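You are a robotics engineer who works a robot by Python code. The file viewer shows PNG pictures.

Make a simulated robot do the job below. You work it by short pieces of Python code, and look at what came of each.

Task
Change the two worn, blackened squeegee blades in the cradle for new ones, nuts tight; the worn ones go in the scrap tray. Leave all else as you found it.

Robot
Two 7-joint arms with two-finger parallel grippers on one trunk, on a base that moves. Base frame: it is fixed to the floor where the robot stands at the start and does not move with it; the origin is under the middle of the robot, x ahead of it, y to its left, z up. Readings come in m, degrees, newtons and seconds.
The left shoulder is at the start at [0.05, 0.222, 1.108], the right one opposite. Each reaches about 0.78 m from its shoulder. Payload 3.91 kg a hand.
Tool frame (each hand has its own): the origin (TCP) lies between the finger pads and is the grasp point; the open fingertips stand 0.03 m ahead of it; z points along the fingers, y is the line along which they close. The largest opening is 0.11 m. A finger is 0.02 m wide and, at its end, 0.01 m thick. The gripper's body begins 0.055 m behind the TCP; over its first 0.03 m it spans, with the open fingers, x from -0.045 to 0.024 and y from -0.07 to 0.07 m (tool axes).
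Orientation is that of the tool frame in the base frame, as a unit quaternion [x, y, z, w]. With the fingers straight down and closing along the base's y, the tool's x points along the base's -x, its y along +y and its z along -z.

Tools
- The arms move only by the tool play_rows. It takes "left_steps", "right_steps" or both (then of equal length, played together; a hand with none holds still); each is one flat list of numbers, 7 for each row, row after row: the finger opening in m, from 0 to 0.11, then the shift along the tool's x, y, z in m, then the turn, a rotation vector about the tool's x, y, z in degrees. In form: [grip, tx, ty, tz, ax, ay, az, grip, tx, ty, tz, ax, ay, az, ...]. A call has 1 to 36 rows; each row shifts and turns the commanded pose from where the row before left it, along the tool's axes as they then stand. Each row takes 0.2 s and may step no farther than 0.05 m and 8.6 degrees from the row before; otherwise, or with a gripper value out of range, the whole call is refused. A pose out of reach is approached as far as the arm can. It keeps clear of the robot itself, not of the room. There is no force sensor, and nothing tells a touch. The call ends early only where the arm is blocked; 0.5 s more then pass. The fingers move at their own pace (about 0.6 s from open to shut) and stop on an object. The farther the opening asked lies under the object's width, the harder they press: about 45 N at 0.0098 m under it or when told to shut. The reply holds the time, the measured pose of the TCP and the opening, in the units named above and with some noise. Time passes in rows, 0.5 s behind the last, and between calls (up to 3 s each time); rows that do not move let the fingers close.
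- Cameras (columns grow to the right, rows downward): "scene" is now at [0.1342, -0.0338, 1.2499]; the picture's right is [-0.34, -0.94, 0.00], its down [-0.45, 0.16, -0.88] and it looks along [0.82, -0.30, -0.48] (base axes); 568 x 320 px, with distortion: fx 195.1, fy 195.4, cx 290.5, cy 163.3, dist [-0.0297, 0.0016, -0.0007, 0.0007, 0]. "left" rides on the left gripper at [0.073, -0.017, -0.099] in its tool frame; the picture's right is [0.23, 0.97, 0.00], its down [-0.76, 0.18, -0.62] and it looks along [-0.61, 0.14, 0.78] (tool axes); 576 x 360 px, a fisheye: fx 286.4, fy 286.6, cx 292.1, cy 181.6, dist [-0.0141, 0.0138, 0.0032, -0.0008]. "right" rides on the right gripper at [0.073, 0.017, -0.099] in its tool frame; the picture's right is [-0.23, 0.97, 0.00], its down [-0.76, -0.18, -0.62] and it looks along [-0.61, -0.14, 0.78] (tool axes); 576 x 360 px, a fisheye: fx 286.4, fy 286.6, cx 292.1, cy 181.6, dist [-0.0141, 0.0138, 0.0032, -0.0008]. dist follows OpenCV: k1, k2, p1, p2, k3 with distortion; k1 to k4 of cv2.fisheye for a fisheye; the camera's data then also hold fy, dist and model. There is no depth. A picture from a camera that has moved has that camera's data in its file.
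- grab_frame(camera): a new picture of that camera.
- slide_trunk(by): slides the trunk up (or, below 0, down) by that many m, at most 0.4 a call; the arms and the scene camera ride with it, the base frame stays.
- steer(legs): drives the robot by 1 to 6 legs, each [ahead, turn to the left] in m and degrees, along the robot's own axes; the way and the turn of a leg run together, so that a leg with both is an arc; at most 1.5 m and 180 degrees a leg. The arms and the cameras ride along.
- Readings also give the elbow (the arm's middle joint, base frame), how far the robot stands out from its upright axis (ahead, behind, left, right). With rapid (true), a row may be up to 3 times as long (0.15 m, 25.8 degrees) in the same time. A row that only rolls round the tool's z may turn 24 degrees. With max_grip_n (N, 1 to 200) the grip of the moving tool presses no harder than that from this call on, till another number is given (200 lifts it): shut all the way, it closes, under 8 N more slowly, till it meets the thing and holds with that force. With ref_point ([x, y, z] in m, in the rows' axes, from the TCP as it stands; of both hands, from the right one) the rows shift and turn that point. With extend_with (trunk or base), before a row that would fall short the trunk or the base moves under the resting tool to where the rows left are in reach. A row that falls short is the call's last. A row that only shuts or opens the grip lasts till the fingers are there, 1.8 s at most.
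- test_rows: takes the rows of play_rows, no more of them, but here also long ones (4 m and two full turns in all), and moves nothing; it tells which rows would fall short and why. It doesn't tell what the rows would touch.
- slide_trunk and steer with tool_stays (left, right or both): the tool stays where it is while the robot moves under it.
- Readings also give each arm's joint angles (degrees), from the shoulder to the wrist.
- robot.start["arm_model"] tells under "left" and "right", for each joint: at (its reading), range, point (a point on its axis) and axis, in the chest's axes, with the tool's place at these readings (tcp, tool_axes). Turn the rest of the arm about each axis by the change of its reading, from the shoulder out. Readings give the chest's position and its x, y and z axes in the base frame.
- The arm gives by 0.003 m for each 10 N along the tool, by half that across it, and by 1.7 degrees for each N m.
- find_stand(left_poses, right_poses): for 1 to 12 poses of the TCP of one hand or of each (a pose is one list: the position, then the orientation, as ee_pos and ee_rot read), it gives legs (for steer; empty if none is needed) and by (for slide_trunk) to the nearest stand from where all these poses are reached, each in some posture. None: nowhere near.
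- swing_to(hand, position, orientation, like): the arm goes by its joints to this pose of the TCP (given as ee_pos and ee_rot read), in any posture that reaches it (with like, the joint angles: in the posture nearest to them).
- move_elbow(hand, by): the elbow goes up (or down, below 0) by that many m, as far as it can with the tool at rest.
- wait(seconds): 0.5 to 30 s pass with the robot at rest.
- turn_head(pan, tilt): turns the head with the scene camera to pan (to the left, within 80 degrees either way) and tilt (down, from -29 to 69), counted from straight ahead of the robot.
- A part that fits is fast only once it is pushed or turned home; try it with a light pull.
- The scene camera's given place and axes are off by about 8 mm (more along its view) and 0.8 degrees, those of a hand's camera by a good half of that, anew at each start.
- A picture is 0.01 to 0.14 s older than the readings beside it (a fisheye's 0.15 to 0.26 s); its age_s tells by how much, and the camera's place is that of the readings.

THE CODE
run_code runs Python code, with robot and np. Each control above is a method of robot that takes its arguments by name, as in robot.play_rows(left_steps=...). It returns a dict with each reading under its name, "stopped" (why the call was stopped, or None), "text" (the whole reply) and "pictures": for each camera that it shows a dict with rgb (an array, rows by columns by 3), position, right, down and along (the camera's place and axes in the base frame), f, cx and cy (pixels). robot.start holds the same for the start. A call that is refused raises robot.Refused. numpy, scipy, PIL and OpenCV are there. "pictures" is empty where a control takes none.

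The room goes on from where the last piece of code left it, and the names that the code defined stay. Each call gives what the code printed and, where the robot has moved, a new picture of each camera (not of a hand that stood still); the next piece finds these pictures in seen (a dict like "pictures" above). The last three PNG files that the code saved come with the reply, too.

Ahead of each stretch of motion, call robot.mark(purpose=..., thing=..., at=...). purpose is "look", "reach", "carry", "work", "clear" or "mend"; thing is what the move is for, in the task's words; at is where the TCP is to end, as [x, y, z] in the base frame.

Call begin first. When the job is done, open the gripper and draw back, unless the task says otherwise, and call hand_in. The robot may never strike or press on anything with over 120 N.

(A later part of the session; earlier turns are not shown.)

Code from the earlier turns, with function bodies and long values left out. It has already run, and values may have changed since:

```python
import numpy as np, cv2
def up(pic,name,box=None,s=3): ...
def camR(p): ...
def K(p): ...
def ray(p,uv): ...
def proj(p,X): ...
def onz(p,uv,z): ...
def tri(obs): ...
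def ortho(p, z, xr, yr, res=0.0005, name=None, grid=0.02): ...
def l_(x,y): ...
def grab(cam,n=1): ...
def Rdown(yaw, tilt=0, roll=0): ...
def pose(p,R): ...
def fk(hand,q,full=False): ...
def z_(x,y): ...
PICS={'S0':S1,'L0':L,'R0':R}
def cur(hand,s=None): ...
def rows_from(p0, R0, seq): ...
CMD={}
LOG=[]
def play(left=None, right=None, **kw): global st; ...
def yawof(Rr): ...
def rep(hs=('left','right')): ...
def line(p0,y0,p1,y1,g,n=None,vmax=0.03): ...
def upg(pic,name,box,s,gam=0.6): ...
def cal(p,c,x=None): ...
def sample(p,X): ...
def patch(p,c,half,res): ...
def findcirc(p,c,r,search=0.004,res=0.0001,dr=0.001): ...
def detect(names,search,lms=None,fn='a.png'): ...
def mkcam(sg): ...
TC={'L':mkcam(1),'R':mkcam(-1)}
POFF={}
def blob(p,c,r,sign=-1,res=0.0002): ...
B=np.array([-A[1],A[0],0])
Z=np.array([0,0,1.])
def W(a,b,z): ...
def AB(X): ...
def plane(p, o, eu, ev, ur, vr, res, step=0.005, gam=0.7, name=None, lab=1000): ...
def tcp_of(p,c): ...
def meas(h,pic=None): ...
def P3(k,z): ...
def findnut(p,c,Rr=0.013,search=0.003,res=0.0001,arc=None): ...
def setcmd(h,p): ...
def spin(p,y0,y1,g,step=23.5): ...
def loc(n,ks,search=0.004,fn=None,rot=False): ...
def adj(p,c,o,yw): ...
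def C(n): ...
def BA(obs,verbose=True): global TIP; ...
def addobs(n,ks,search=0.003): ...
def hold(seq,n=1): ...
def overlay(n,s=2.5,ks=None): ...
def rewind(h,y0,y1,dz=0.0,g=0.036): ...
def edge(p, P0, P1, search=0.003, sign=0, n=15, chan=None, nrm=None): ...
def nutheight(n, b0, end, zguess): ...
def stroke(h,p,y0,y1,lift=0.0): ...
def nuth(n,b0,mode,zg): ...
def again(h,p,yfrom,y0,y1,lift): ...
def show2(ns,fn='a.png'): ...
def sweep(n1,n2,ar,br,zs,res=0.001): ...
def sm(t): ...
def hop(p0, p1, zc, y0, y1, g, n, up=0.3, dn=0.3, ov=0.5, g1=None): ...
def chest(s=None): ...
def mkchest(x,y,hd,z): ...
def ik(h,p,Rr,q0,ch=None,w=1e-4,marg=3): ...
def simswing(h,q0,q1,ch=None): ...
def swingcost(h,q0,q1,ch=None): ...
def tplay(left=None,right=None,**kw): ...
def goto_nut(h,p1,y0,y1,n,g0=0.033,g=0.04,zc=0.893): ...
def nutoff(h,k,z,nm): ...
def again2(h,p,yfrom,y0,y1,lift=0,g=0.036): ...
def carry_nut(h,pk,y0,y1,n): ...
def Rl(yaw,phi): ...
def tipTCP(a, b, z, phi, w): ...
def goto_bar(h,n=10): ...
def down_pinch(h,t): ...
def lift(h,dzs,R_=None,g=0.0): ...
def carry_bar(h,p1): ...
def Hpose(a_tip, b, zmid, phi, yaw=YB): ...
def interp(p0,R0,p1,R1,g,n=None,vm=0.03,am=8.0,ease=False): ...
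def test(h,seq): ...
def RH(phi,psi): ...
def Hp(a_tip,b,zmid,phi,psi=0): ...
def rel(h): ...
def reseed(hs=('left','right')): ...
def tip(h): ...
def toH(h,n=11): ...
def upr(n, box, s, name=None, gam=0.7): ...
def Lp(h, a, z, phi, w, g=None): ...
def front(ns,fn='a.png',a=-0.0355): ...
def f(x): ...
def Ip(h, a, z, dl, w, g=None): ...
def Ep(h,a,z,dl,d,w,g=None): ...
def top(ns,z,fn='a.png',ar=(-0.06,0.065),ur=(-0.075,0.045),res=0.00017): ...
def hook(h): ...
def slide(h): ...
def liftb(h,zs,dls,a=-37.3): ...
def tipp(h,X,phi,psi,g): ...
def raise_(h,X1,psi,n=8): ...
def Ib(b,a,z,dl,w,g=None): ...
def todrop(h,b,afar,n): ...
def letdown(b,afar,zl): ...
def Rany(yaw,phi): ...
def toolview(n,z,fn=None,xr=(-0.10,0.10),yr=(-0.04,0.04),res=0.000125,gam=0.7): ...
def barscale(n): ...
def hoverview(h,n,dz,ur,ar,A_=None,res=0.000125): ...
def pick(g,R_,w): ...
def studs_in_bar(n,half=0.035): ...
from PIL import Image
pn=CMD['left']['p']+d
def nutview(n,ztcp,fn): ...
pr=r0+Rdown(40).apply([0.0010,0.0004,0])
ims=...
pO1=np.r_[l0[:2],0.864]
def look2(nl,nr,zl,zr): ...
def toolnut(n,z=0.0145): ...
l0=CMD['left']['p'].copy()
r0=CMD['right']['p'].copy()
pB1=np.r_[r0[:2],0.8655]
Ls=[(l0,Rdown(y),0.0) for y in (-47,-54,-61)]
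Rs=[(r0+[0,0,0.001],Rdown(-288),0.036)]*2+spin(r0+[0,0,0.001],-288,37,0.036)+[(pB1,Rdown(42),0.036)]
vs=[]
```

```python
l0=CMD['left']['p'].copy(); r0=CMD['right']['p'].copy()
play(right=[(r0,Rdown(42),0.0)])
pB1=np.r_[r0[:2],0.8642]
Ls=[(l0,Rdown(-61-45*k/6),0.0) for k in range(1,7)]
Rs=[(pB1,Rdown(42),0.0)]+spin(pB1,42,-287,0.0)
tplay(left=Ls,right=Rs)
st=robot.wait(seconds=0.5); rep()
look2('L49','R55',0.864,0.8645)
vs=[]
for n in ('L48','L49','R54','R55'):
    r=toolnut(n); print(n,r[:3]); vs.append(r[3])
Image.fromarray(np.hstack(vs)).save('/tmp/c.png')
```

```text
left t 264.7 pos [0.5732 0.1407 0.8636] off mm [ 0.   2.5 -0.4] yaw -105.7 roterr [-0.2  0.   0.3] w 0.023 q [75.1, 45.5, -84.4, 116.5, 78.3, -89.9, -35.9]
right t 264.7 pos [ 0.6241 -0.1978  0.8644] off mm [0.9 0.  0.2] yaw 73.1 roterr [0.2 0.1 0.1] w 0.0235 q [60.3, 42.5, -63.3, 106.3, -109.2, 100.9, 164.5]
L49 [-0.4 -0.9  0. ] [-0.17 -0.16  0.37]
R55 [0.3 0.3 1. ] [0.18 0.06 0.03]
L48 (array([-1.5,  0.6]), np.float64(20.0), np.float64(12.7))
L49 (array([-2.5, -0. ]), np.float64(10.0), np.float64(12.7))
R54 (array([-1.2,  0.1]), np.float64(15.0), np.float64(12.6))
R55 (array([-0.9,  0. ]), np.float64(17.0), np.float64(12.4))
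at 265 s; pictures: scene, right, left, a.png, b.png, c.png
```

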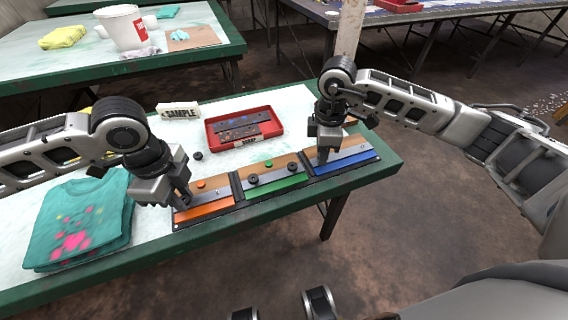

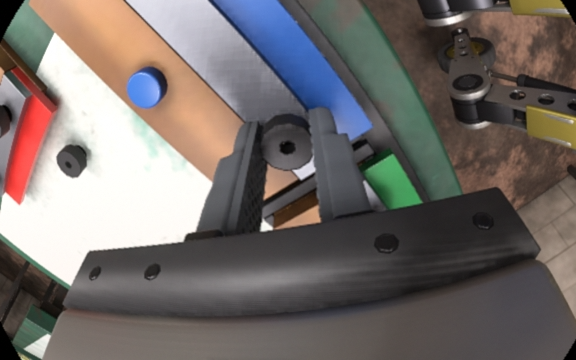

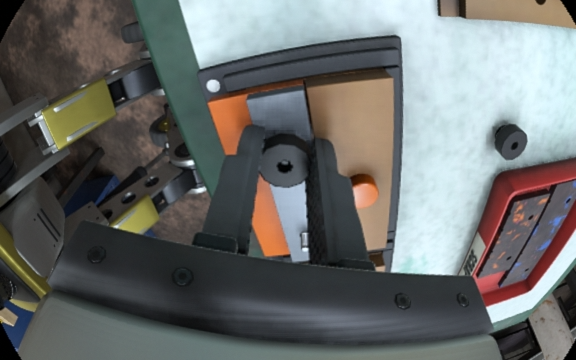

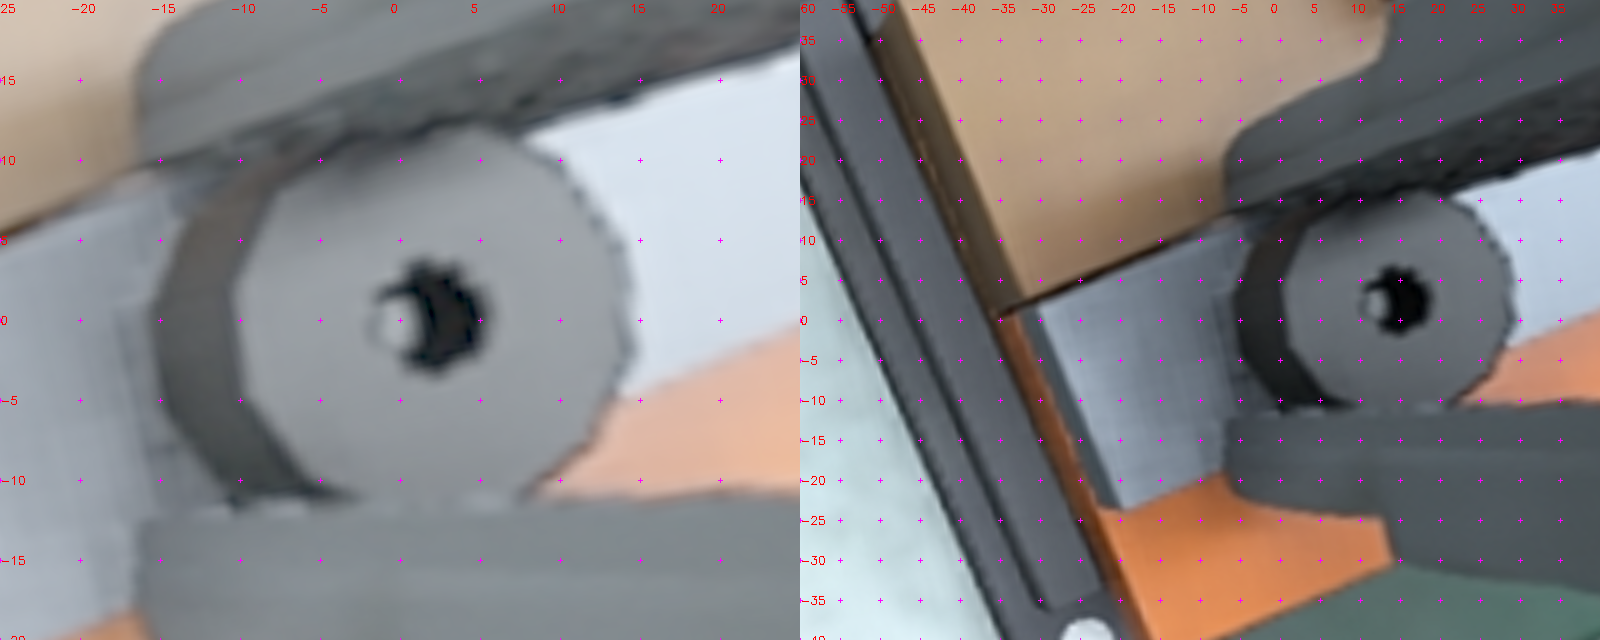

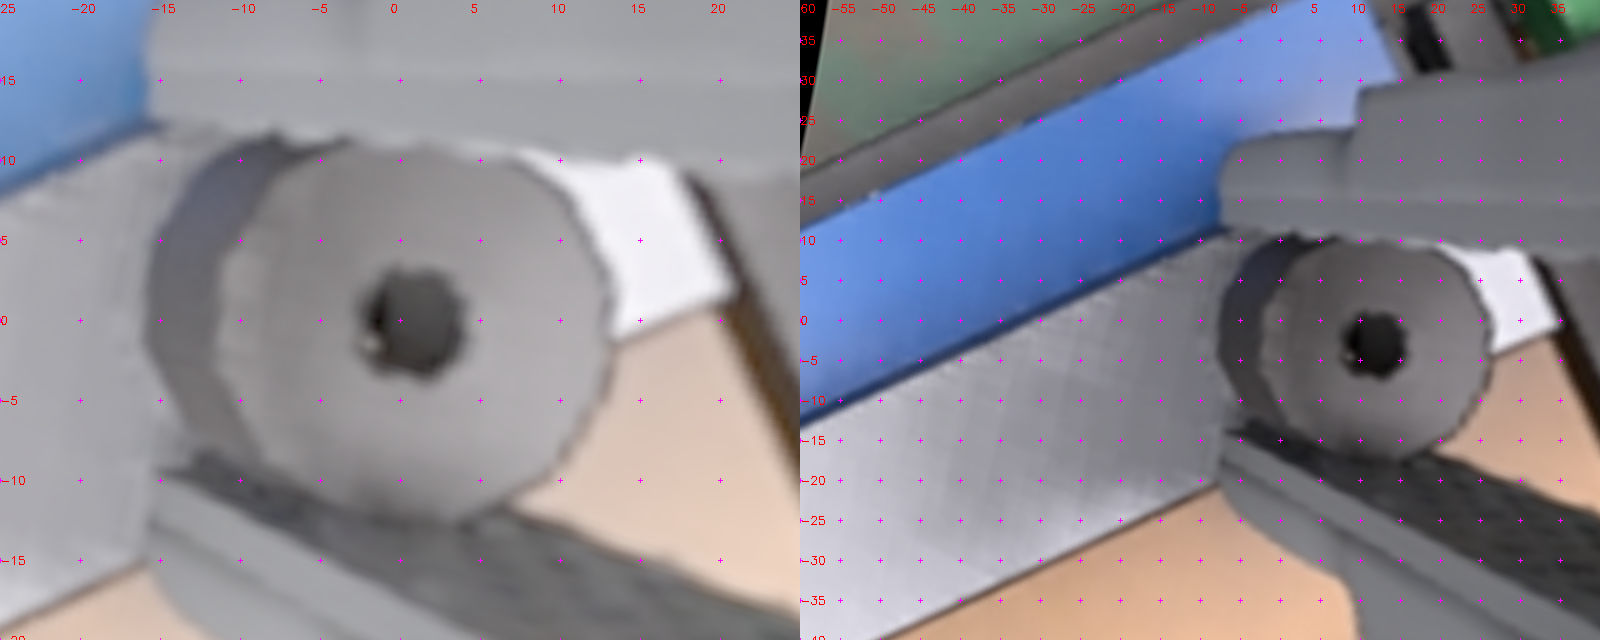

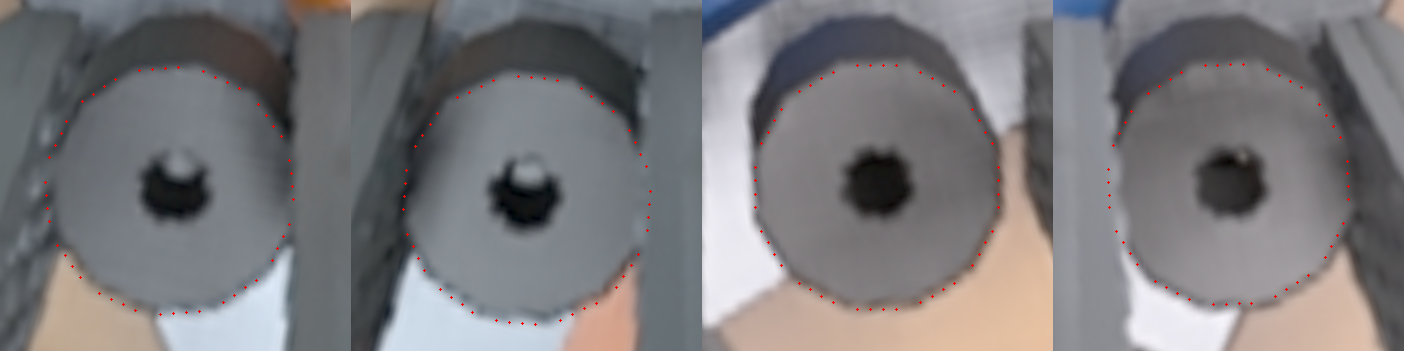

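```python
l0=CMD['left']['p'].copy(); r0=CMD['right']['p'].copy()
pB1=np.r_[r0[:2],0.864]
Ls=[(l0,Rdown(y),0.0) for y in (-111,-116,-120)]
Rs=[(r0,Rdown(-287),0.036)]*2+spin(r0,-287,38,0.036)+[(pB1,Rdown(43),0.036)]
tplay(left=Ls,right=Rs)
st=robot.wait(seconds=0.5); rep()
look2('L50','R56',0.864,0.864)
vs=[]
for n in ('L47','L48','L49','L50','R56'):
    r=toolnut(n); print(n,r[:3]); vs.append(r[3])
ims=[toolview(n,0.0145,None,xr=(-0.019,0.019),yr=(-0.016,0.016),res=0.00007,gam=0.5) for n in ('L46','L47','L48','L49','L50','L45')]
Image.fromarray(np.vstack([np.hstack(ims[:3]),np.hstack(ims[3:])])).save('/tmp/a.png')
```

```text
left t 269.5 pos [0.5732 0.1398 0.8635] off mm [ 0.   1.6 -0.5] yaw -119.3 roterr [0.  0.  0.7] w 0.0243 q [75.3, 45.3, -85.0, 116.2, 78.4, -89.5, -49.6]
right t 269.5 pos [ 0.6236 -0.1971  0.8649] off mm [0.4 0.7 0.9] yaw 42.8 roterr [ 0.   0.3 -0.2] w 0.0364 q [76.9, 45.7, -84.8, 105.7, -99.7, 88.6, -162.3]
L50 [0.2 1.1 0.4] [-0.19  0.13  0.6 ]
R56 [ 1.  -0.7  1.5] [ 0.08  0.2  -0.17]
L47 (array([-1.7,  0.2]), np.float64(20.0), np.float64(12.5))
L48 (array([-1.5,  0.6]), np.float64(20.0), np.float64(12.7))
L49 (array([-2.5, -0. ]), np.float64(10.0), np.float64(12.7))
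L50 (array([-1.4, -0.2]), np.float64(26.0), np.float64(12.5))
R56 (array([0.1, 0.5]), np.float64(15.0), np.float64(12.6))
at 270 s; pictures: scene, right, left, b.png, a.png
```

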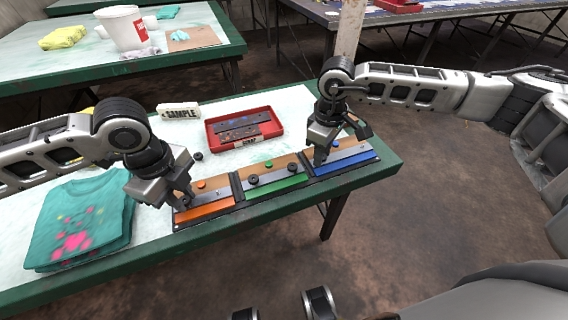

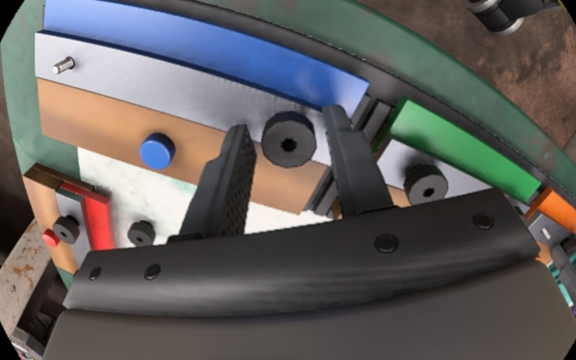

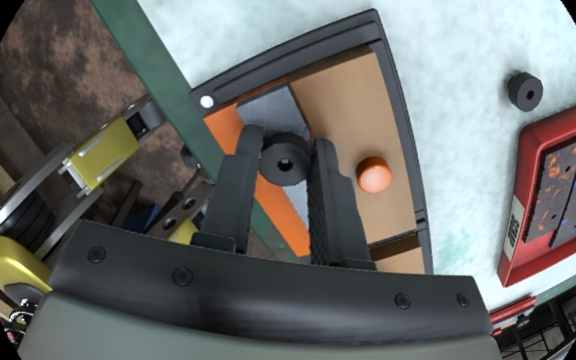

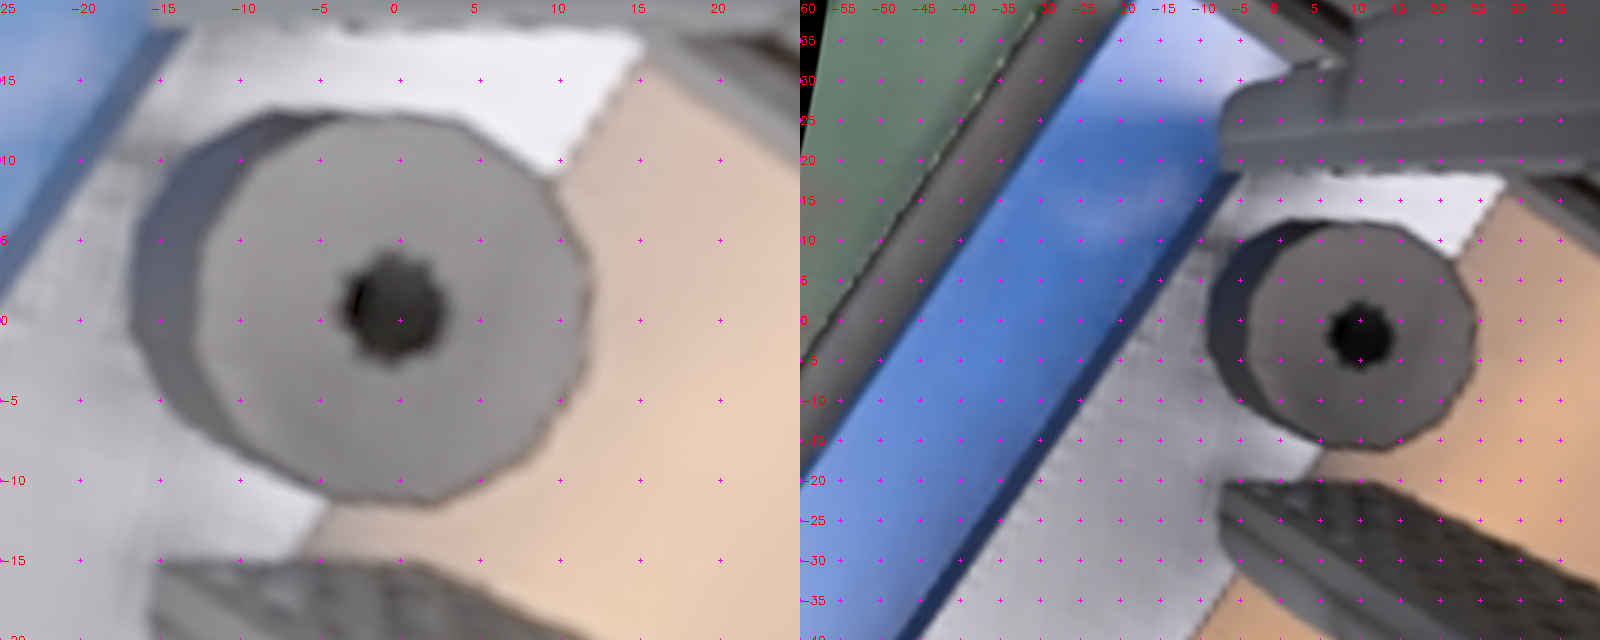

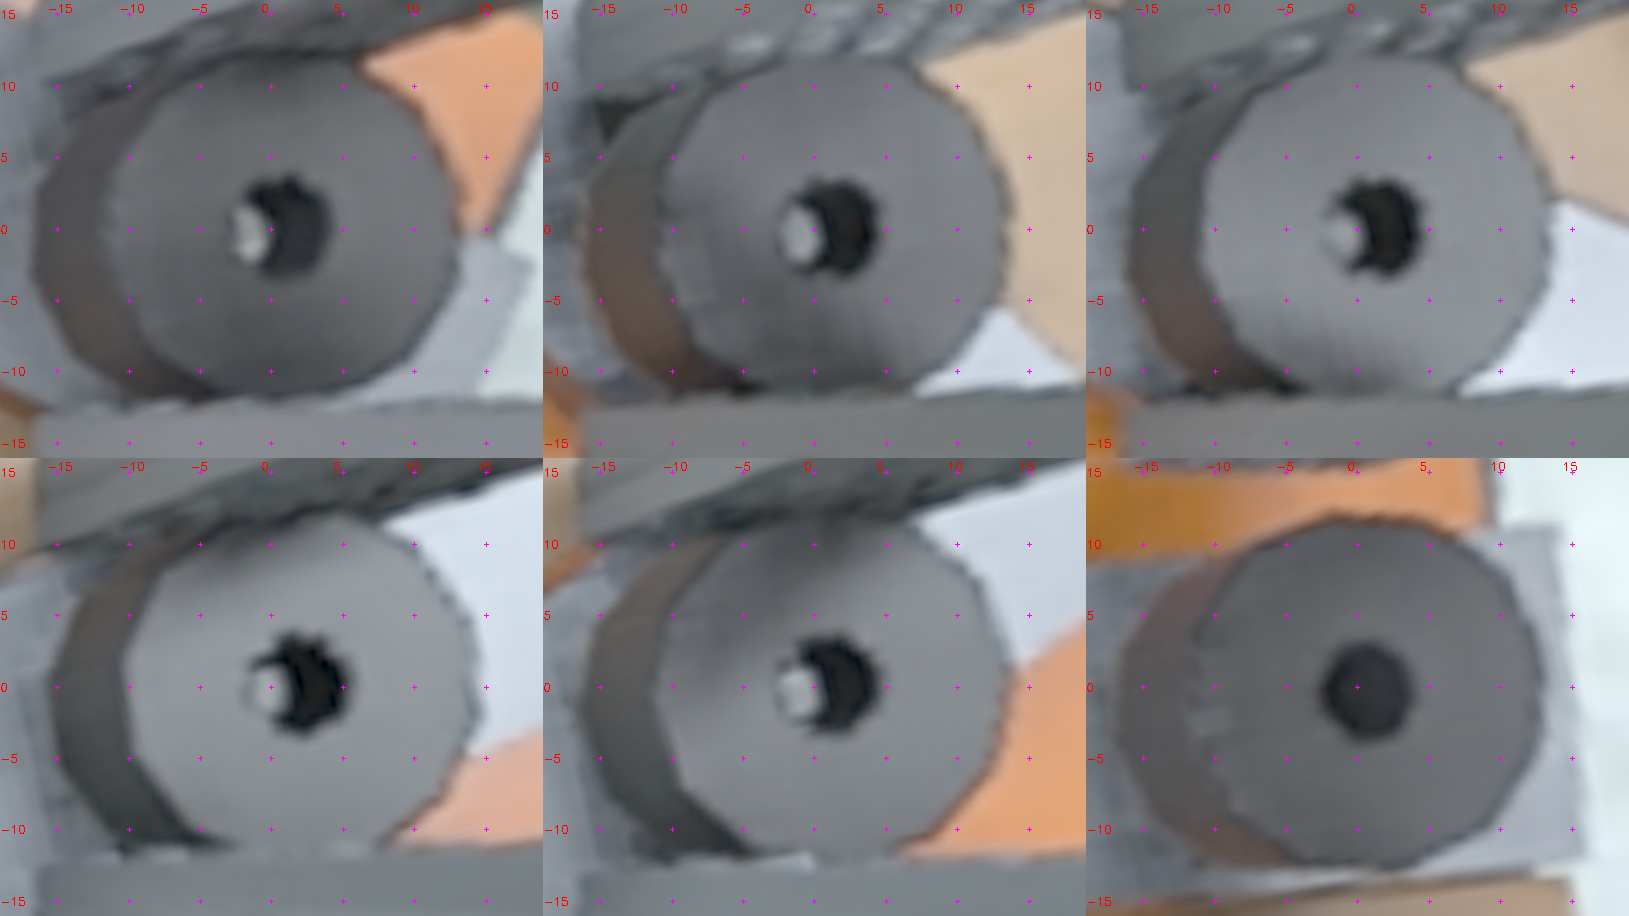

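```python
import matplotlib
def gapw(n,z=0.0145):
    t=cal(TC[n[0]],n[0]); t['rgb']=PICS[n]['rgb']
    X,ph,R_,vis=findnut(t,np.array([0,0,z]),0.0125,0.004)
    d=(X-t['position']); d[2]=0; d/=np.linalg.norm(d); e=np.cross(Z,d)
    s=np.arange(-0.007,0.007,0.00005); o=np.linspace(-0.0008,0.0008,5)
    P=X+s[None,:,None]*d+o[:,None,None]*e
    uv=proj(t,P.reshape(-1,3)).astype(np.float32).reshape(5,-1,2)
    g=cv2.remap(t['rgb'].astype(np.float32),uv[...,0],uv[...,1],cv2.INTER_LANCZOS4).mean((0,2))
    i=np.argmin(np.where((s>-0.003)&(s<0.0035),g,999)); lo=g[i]
    hiR=np.median(g[s>0.005]); hiL=g[(s>-0.004)&(s<s[i])].max()
    j=i
    while g[j]<(lo+hiR)/2: j+=1
    k=i
    while g[k]<(lo+hiL)/2: k-=1
    return round(s[k]*1000,2),round(s[j]*1000,2),round((s[j]-s[k])*1000,2),int(hiL),int(lo),int(hiR)
for n in ('L4','L5','L6','L7','L9','L13','L46','L47','L48','L49','L50'): print(n,gapw(n))
ims=[toolview(n,0.0145,None,xr=(-0.008,0.009),yr=(-0.007,0.007),res=0.00004,gam=0.5) for n in ('L4','L5','L6','L7','L13','L46','L49','L50')]
Image.fromarray(np.vstack([np.hstack(ims[:4]),np.hstack(ims[4:])])).save('/tmp/a.png')
```

```text
Traceback (most recent call last):
  File "code124", line 1, in <module>
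    import matplotlib
ModuleNotFoundError: No module named 'matplotlib'
at 270 s; pictures: none, as the robot has not moved
```

```python
def gapw(n,z=0.0145):
    t=cal(TC[n[0]],n[0]); t['rgb']=PICS[n]['rgb']
    X,ph,R_,vis=findnut(t,np.array([0,0,z]),0.0125,0.004)
    d=(X-t['position']); d[2]=0; d/=np.linalg.norm(d); e=np.cross(Z,d)
    s=np.arange(-0.007,0.007,0.00005); o=np.linspace(-0.0008,0.0008,5)
    P=X+s[None,:,None]*d+o[:,None,None]*e
    uv=proj(t,P.reshape(-1,3)).astype(np.float32).reshape(5,-1,2)
    g=cv2.remap(t['rgb'].astype(np.float32),uv[...,0],uv[...,1],cv2.INTER_LANCZOS4).mean((0,2))
    i=np.argmin(np.where((s>-0.003)&(s<0.0035),g,999)); lo=g[i]
    hiR=np.median(g[s>0.005]); hiL=g[(s>-0.004)&(s<s[i])].max()
    j=i
    while g[j]<(lo+hiR)/2: j+=1
    k=i
    while g[k]<(lo+hiL)/2: k-=1
    return [float(round(v,2)) for v in (s[k]*1000,s[j]*1000,(s[j]-s[k])*1000,hiL,lo,hiR)]
for n in ('L4','L5','L6','L7','L9','L13','L46','L47','L48','L49','L50'): print(n,gapw(n))
ims=[toolview(n,0.0145,None,xr=(-0.008,0.009),yr=(-0.007,0.007),res=0.00004,gam=0.5) for n in ('L4','L5','L6','L7','L13','L46','L49','L50')]
Image.fromarray(np.vstack([np.hstack(ims[:4]),np.hstack(ims[4:])])).save('/tmp/a.png')
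```

```text
L4 [-1.25, 3.25, 4.5, 145.49000549316406, 5.480000019073486, 59.189998626708984]
L5 [-1.55, 3.1, 4.65, 138.55999755859375, 4.099999904632568, 52.41999816894531]
L6 [-1.85, 2.95, 4.8, 56.95000076293945, 2.5999999046325684, 47.43000030517578]
L7 [-1.9, 3.0, 4.9, 55.599998474121094, 2.559999942779541, 48.369998931884766]
L9 [-3.4, 3.2, 6.6, 34.38999938964844, 2.2200000286102295, 56.709999084472656]
L13 [-1.3, 3.35, 4.65, 162.57000732421875, 8.3100004196167, 68.93000030517578]
L46 [-1.9, 2.95, 4.85, 92.41999816894531, 7.550000190734863, 55.04999923706055]
L47 [-1.7, 2.9, 4.6, 90.66000366210938, 3.5199999809265137, 64.76000213623047]
L48 [-1.7, 3.0, 4.7, 83.20999908447266, 3.569999933242798, 82.52999877929688]
L49 [-1.8, 3.15, 4.95, 107.4800033569336, 1.6699999570846558, 91.94000244140625]
L50 [-1.35, 3.35, 4.7, 104.69999694824219, 4.0, 78.47000122070312]
at 270 s; pictures: a.png
```

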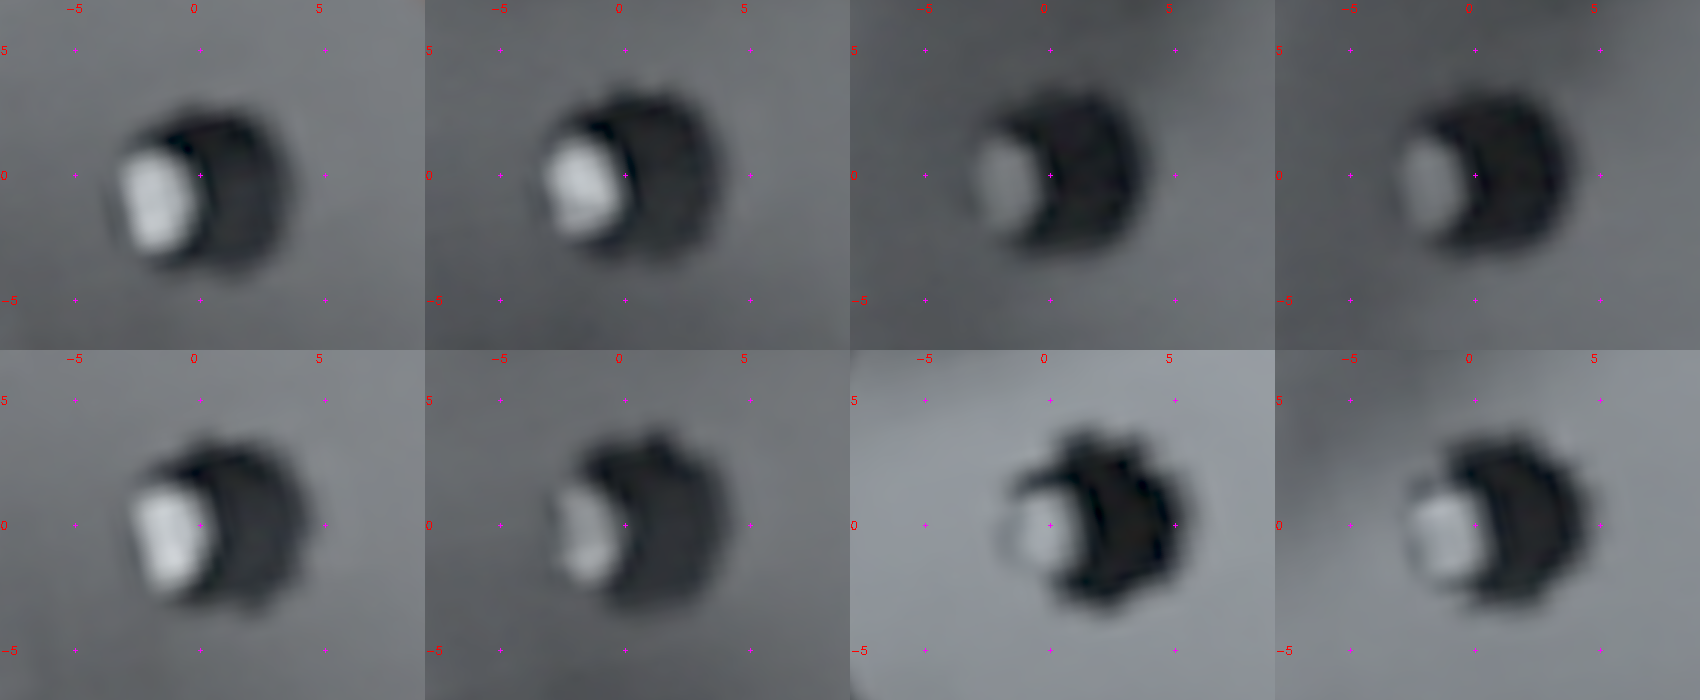

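```python
l0=CMD['left']['p'].copy(); r0=CMD['right']['p'].copy()
pB1=np.r_[r0[:2]+Rdown(43).apply([0.0,0.0004,0])[:2],0.864]
play(right=[(pB1,Rdown(43),0.0)])
Ls=[(l0,Rdown(y),0.0) for y in (-128,-136,-143)]
Rs=spin(pB1,43,-286,0.0)
tplay(left=Ls,right=Rs)
st=robot.wait(seconds=0.5); rep()
look2('L51','R57',0.864,0.8635)
vs=[]
for n in ('L50','L51','R56','R57'):
    r=toolnut(n); print(n,r[:3],gapw(n)); vs.append(r[3])
Image.fromarray(np.hstack(vs)).save('/tmp/c.png')
```

```text
left t 273.9 pos [0.5729 0.1397 0.8636] off mm [-0.3  1.5 -0.4] yaw -142.9 roterr [-0.2 -0.2  0.1] w 0.0239 q [76.2, 45.5, -85.6, 116.5, 78.8, -89.2, -72.9]
right t 273.9 pos [ 0.6242 -0.1961  0.8646] off mm [1.3 1.5 0.6] yaw 73.9 roterr [ 0.1  0.2 -0.1] w 0.024 q [61.0, 42.5, -64.1, 106.1, -108.8, 100.6, 163.9]
L51 [ 0.3 -1.3 -0.1] [-0.17 -0.15  0.12]
R57 [ 0.2  0.5 -0.2] [-0.    0.22 -0.23]
L50 (array([-1.4, -0.2]), np.float64(26.0), np.float64(12.5)) [-1.35, 3.35, 4.7, 104.69999694824219, 4.0, 78.47000122070312]
L51 (array([-1.3,  0.1]), np.float64(2.0), np.float64(12.7)) [-1.75, 3.2, 4.95, 44.04999923706055, 2.369999885559082, 49.34000015258789]
R56 (array([0.1, 0.5]), np.float64(15.0), np.float64(12.6)) [-3.55, 3.1, 6.65, 47.650001525878906, 1.0299999713897705, 68.56999969482422]
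R57 (array([ 0.3, -0.7]), np.float64(17.0), np.float64(12.6)) [-1.2, 3.2, 4.4, 249.0, 11.9399995803833, 112.06999969482422]
at 274 s; pictures: scene, right, left, a.png, b.png, c.png
```

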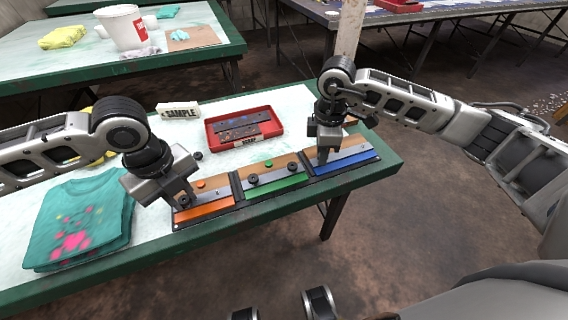

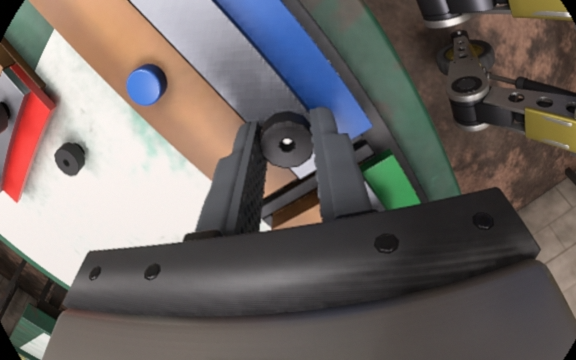

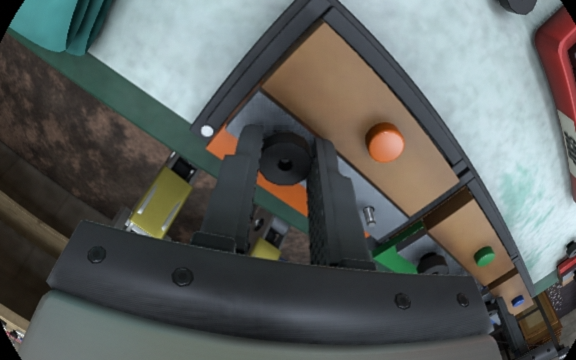

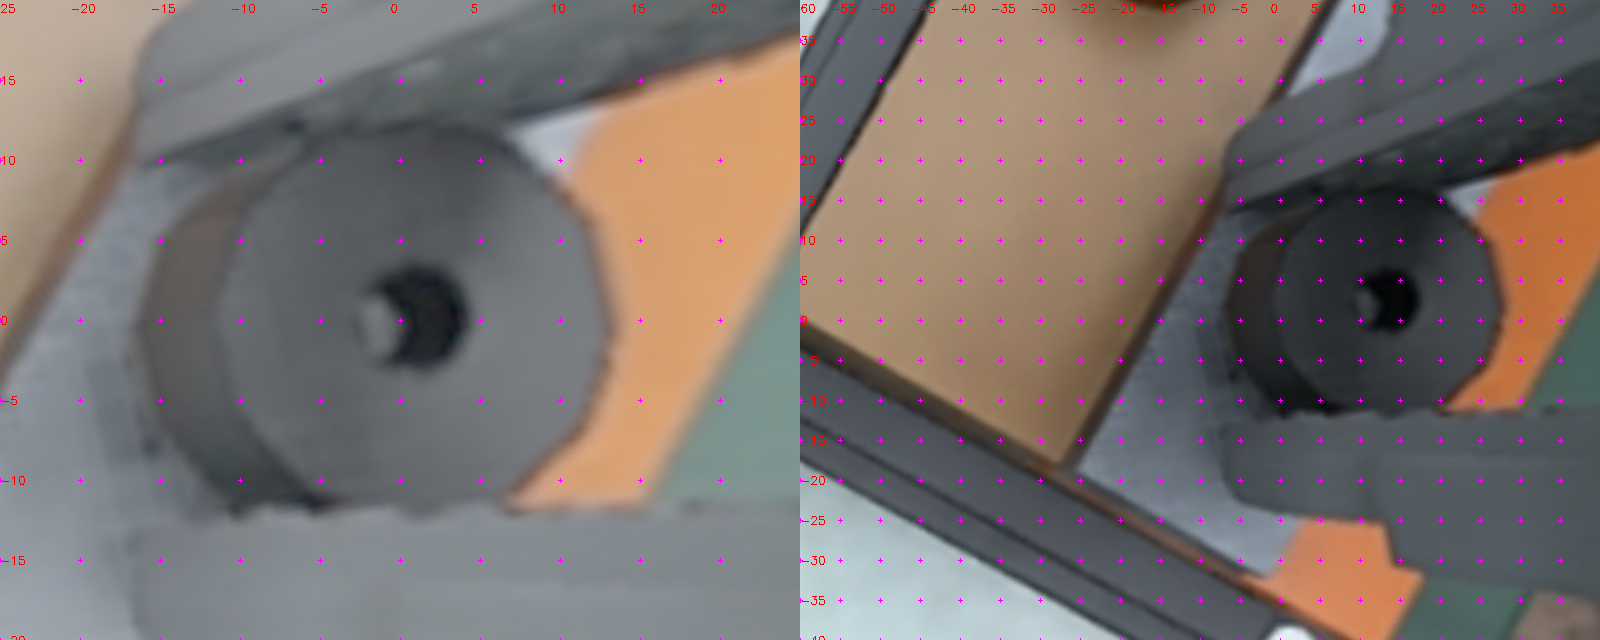

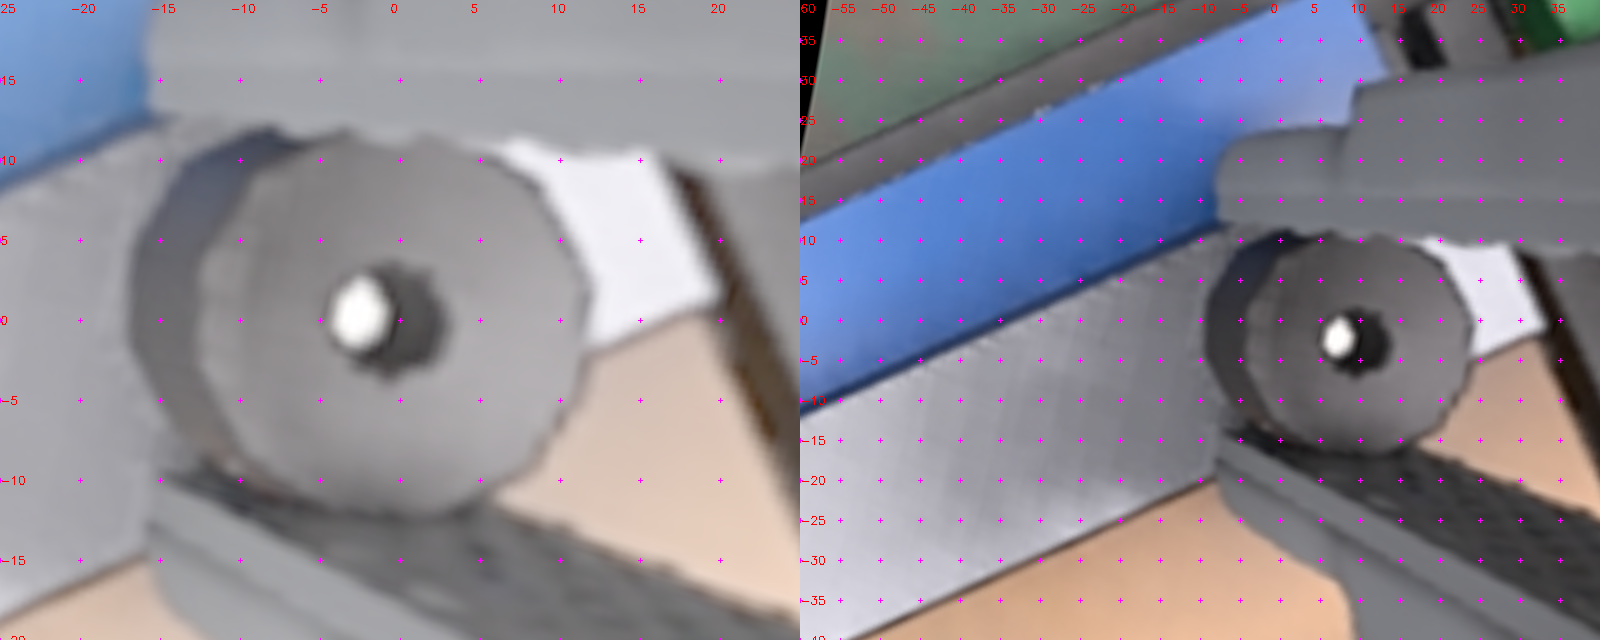

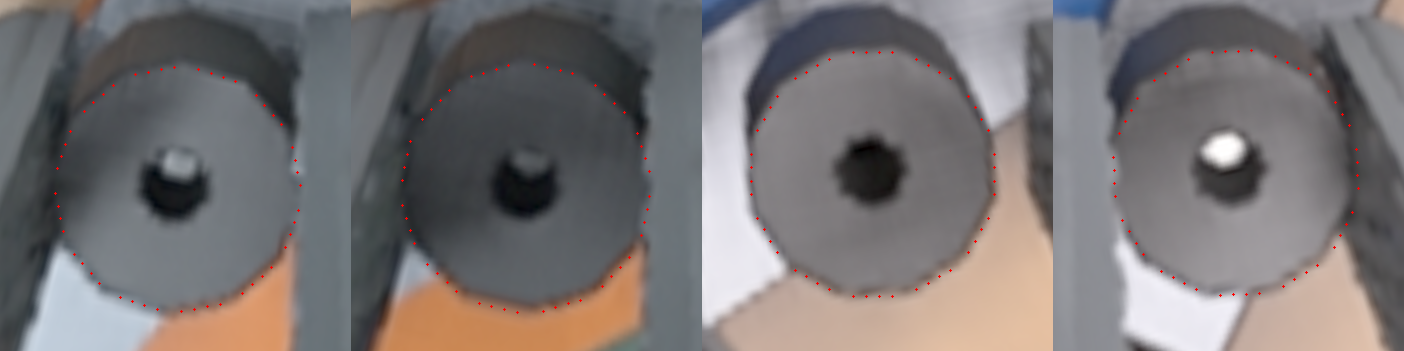

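```python
from scipy.spatial.transform import Rotation as Rot
for l in LOG[2:8]+LOG[13:15]+LOG[-12:]:
    print(l['time'],l['left_gripper_width'],round(yawof(Rot.from_quat(l['left_ee_rot'])),2),l['left_joint angles'][-1],'|',l['right_gripper_width'],round(yawof(Rot.from_quat(l['right_ee_rot'])),2))
for n in PICS:
    if n[0]=='R' and n[1:].isdigit() and int(n[1:])<16:
        POFF.setdefault(n,np.zeros(3)); t,R_=tcp_of(C(n),'R')
        s=''
        if t[2]<0.87 and abs(AB(t)[0])<0.005:
            try: s=(gapw(n),toolnut(n)[:3])
            except Exception as e: s=e
        print(n,(AB(t)*1000).round(1),'%.1f'%yawof(R_),s)
for n in ('L4','L5','L6','L7','L8','L9','L13'): print(n,toolnut(n)[:3])
```

```text
12.5 0.04 124.82 -163.3 | 0.0401 43.07
13.2 0.0232 124.82 -163.4 | 0.0241 43.07
14.5 0.0232 -140.99 -69.8 | 0.0241 137.18
17.4 0.0232 90.32 159.0 | 0.0241 8.26
22.1 0.0362 124.97 -163.3 | 0.0361 43.07
26.4 0.0235 94.05 162.9 | 0.023 14.36
60.1 0.0398 122.93 -160.0 | 0.04 72.02
64.4 0.0232 92.43 165.5 | 0.023 41.22
235.7 0.0242 123.79 -165.5 | 0.0246 39.99
237.1 0.0242 123.79 -165.6 | 0.0246 40.13
242.4 0.0362 92.92 160.5 | 0.0246 39.88
244.4 0.0247 92.92 160.7 | 0.0246 39.99
248.0 0.0247 123.79 -166.0 | 0.0246 39.99
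254.8 0.0231 -40.13 29.1 | 0.0246 71.86
259.0 0.0231 -60.77 8.5 | 0.0356 42.31
260.0 0.0231 -60.93 8.4 | 0.0233 42.09
264.2 0.023 -105.69 -35.9 | 0.0235 73.01
269.0 0.0243 -119.33 -49.6 | 0.0364 42.82
270.1 0.0243 -119.33 -49.7 | 0.024 42.82
273.4 0.0239 -142.91 -72.9 | 0.024 73.74
R0 [-240.8 -374.3 1078.9] -0.0 
R1 [ -64.8 -402.7 1078.5] -0.3 
R2 [ -13.8 -458.8  968.9] -89.3 
R3 [ -10.3 -471.7  924.4] 170.0 
R4 [  -0.8 -469.4  864.8] 44.5 ([-1.05, 3.05, 4.1, 184.3000030517578, 4.159999847412109, 85.76000213623047], (array([ 0.2, -0.2]), np.int64(0), 12.5))
R5 [  -1.3 -469.4  864.5] 42.9 ([-3.3, 3.1, 6.4, 69.93000030517578, 1.5, 77.26000213623047], (array([-0.5,  0.3]), np.float64(4.0), np.float64(12.5)))
R6 [  -4.  -465.8  865.4] 137.1 ([-1.5, 2.75, 4.25, 88.27999877929688, 11.520000457763672, 59.459999084472656], (array([-0.7, -0. ]), np.float64(4.0), np.float64(12.7)))
R7 [  -0.1 -469.3  864.4] 137.1 ([-1.5, 2.7, 4.2, 107.7699966430664, 9.819999694824219, 53.58000183105469], (array([-0.8, -0. ]), np.float64(3.0), np.float64(12.7)))
R8 [   1.2 -468.3  866.5] 8.1 ([-1.75, 2.8, 4.55, 134.77999877929688, 4.349999904632568, 71.30000305175781], (array([-0.6, -0.2]), np.float64(7.0), np.float64(12.4)))
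R9 [  -0.7 -468.6  864.3] 43.1 ([-3.45, 3.2, 6.65, 54.66999816894531, 1.0800000429153442, 79.16999816894531], (array([-1.3, -0.7]), np.float64(6.0), np.float64(12.6)))
R10 [   0.4 -468.8  868. ] 14.3 ([-2.2, 3.2, 5.4, 67.30000305175781, 3.680000066757202, 66.3499984741211], (array([-1. , -0.5]), np.float64(9.0), np.float64(12.4)))
R11 [   0.2 -465.8  868.6] 14.2 ([-3.65, 2.9, 6.55, 23.790000915527344, 4.079999923706055, 68.44000244140625], (array([ 0.3, -0.2]), np.float64(7.0), np.float64(12.5)))
R12 [ -13.5 -525.2  944.6] -134.2 
R13 [ 152.9 -420.8  832.5] -158.1 
R14 [  -1.5 -339.2  865. ] 72.0 ([-0.7, 3.65, 4.35, 253.6999969482422, 18.43000030517578, 120.16000366210938], (array([-0.8, -0.7]), np.float64(28.0), np.float64(12.4)))
R15 [  -3.4 -404.5  871.2] -81.5 
L4 (array([-0.4, -0.3]), np.float64(27.0), np.float64(12.5))
L5 (array([-0.8,  0.4]), np.float64(24.0), np.float64(12.6))
L6 (array([-1.1,  0.4]), np.float64(25.0), np.float64(12.6))
L7 (array([-1.1,  0.2]), np.float64(26.0), np.float64(12.6))
L8 (array([-1. ,  0.1]), np.float64(22.0), np.float64(12.7))
L9 (array([-1.1,  0.1]), np.float64(27.0), np.float64(12.7))
L13 (array([-1.1, -0.1]), np.float64(12.0), np.float64(12.4))
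at 274 s; pictures: none, as the robot has not moved
```

```python
res=[]
for n,pc in (('L35',W(0.16086,0.0200,0.88587)),('L36',pn)):
    POFF[n]=np.zeros(3); t,_=tcp_of(C(n),'L'); POFF[n]=pc-t
    X,ph,R_,vis=findnut(C(n),W(0.1605,-0.0305,0.8185),0.0125,0.004); print(n,(AB(X)*1000).round(1),ph,R_); res.append((X,ph))
pnO2=(res[0][0]+res[1][0])/2; pnO2[2]=0.833
yn=(res[0][1]+15)%30-60; yn=yn+30 if yn<-50 else yn; print(yn)
l0=CMD['left']['p'].copy(); r0=CMD['right']['p'].copy()
Ls=[(l0,Rdown(-143),0.034)]*2+[(l0+[0,0,0.008],Rdown(-141),0.034),(l0+[0,0,0.022],Rdown(-135),0.034)]+hop(l0+[0,0,0.022],pnO2+[0,0,0.012],0.892,-135,yn,0.036,13,0.2,0.3,0.6)+[(pnO2+[0,0,0.004],Rdown(yn),0.036),(pnO2,Rdown(yn),0.036)]
pB1=np.r_[r0[:2],0.8635]
Rs=[(r0,Rdown(-286),0.036)]*2+spin(r0,-286,39,0.036)+[(pB1,Rdown(43),0.036)]
print(test('left',Ls),test('right',Rs))
ims=[toolview(n,0.0145,None,xr=(-0.008,0.009),yr=(-0.007,0.007),res=0.00004,gam=1) for n in ('R14','R57','R4','R7')]
Image.fromarray(np.hstack(ims)).save('/tmp/a.png')
```

```text
L35 [160.7 -30.3 818.5] 15.0 0.0126
L36 [159.9 -29.6 818.5] 15.0 0.0122
-30.0
every row is in reach every row is in reach
at 274 s; pictures: scene, a.png
```

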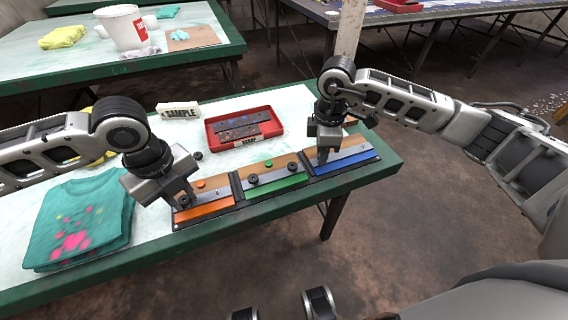

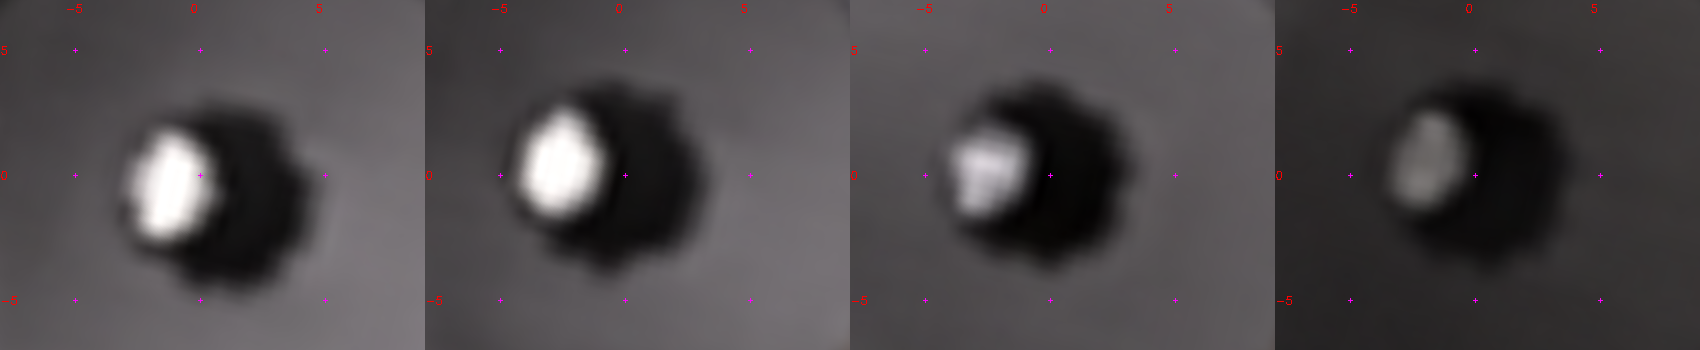

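```python
robot.mark(purpose='reach',thing='second orange nut (right: winds back on first blue nut)',at=list(pnO2))
tplay(left=Ls,right=Rs)
st=robot.wait(seconds=0.5); rep()
d1,v1=nutoff('left','O2',0.8185,'L52')
PICS['R58']=grab('right',8); r=toolnut('R58'); print(r[:3],gapw('R58'))
Image.fromarray(np.hstack([v1[:351,:351],r[3]])).save('/tmp/a.png')
```

```text
left t 278.9 pos [0.7371 0.1303 0.8338] off mm [1.2 0.7 0.8] yaw -30.0 roterr [-0.  -0.1 -0. ] w 0.036 q [75.6, 24.2, -82.3, 67.7, 77.2, -86.5, 12.4]
right t 278.9 pos [ 0.6242 -0.1965  0.8646] off mm [1.3 1.1 1.1] yaw 42.7 roterr [ 0.1  0.3 -0.3] w 0.0363 q [77.8, 45.9, -85.5, 106.1, -99.0, 88.3, -162.0]
L52 nut - tcp mm [ -1.4  -1.  -14.5] R 0.0125
(array([-0.2, -0.7]), np.float64(18.0), np.float64(12.7)) [-1.5, 3.1, 4.6, 153.0800018310547, 4.679999828338623, 78.91000366210938]
at 279 s; pictures: scene, right, left, a.png
```

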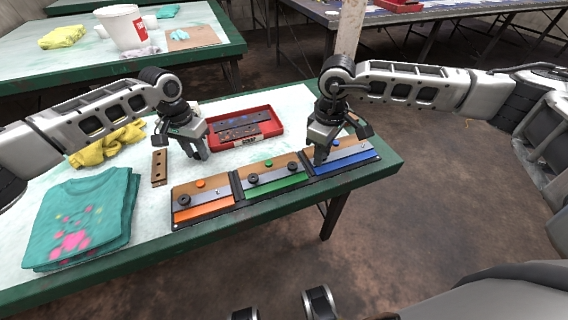

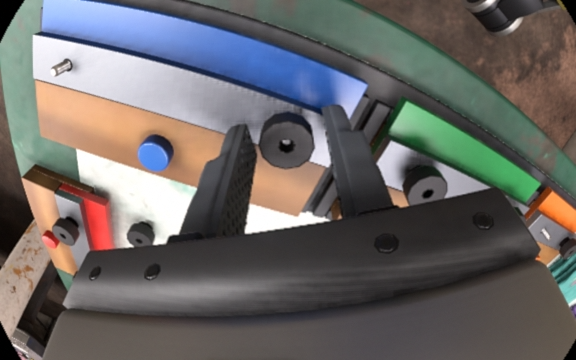

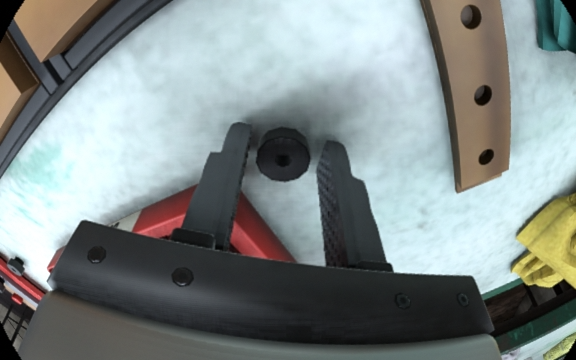

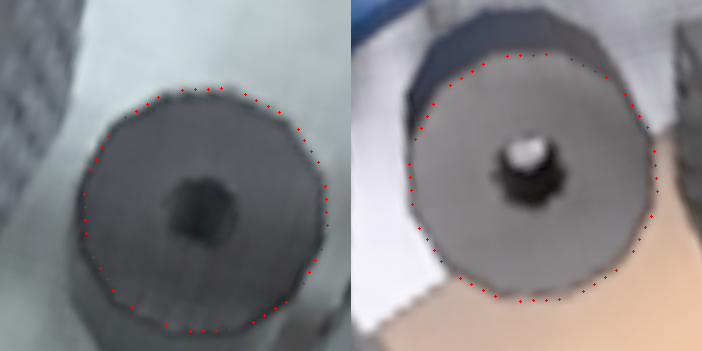

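```python
l0=CMD['left']['p']+[-0.0012,-0.0007,0]; r0=CMD['right']['p']+Rdown(43).apply([0,-0.0005,0])
pl1=np.r_[(pO1-0.0697*B)[:2],0.882]
robot.mark(purpose='carry',thing='second orange nut (right: tightens first blue nut)',at=list(pl1))
play(left=[(l0,Rdown(-30),0.033),(l0,Rdown(-30),0.0)],right=[(r0,Rdown(43),0.033),(r0,Rdown(43),0.0)])
print(st['left_gripper_width'],st['right_gripper_width'])
Ls=[(l0+[0,0,0.005],Rdown(-30),0.0),(l0+[0,0,0.020],Rdown(-26),0.0)]+hop(l0+[0,0,0.020],pl1,0.896,-26,80,0.0,13,0.3,0.25,0.6)
Rs=spin(r0,43,-127,0.0,step=17)
tplay(left=Ls,right=Rs)
st=robot.wait(seconds=0.5); rep()
look2('L53','R59',0.882,0.8635)
r=toolnut('R59'); print(r[:3],gapw('R59'))
toolview('L53',0.882-0.8315,'/tmp/c.png',xr=(-0.03,0.02),yr=(-0.02,0.02),res=0.00005,gam=0.8);
```

```text
0.0236 0.0247
left t 283.6 pos [0.5823 0.0699 0.8811] off mm [-1.   0.7 -0.9] yaw 79.9 roterr [-0.1  0.1 -0.1] w 0.0236 q [70.6, 30.7, -75.4, 109.9, 75.9, -99.6, 155.1]
right t 283.6 pos [ 0.6222 -0.1979  0.8623] off mm [-1.1  0.  -1.2] yaw -126.7 roterr [0.1 0.3 0.3] w 0.0232 q [70.4, 45.0, -76.3, 106.0, -103.1, 93.5, 6.3]
L53 [-0.3 -0.9 -0.5] [ 0.03  0.2  -0.07]
R59 [0.6 0.5 0.8] [-0.08  0.34  0.36]
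(array([-0.9, -0.7]), np.float64(24.0), np.float64(12.7)) [-1.25, 2.95, 4.2, 95.08999633789062, 5.739999771118164, 52.0]
at 284 s; pictures: scene, right, left, a.png, b.png, c.png
```

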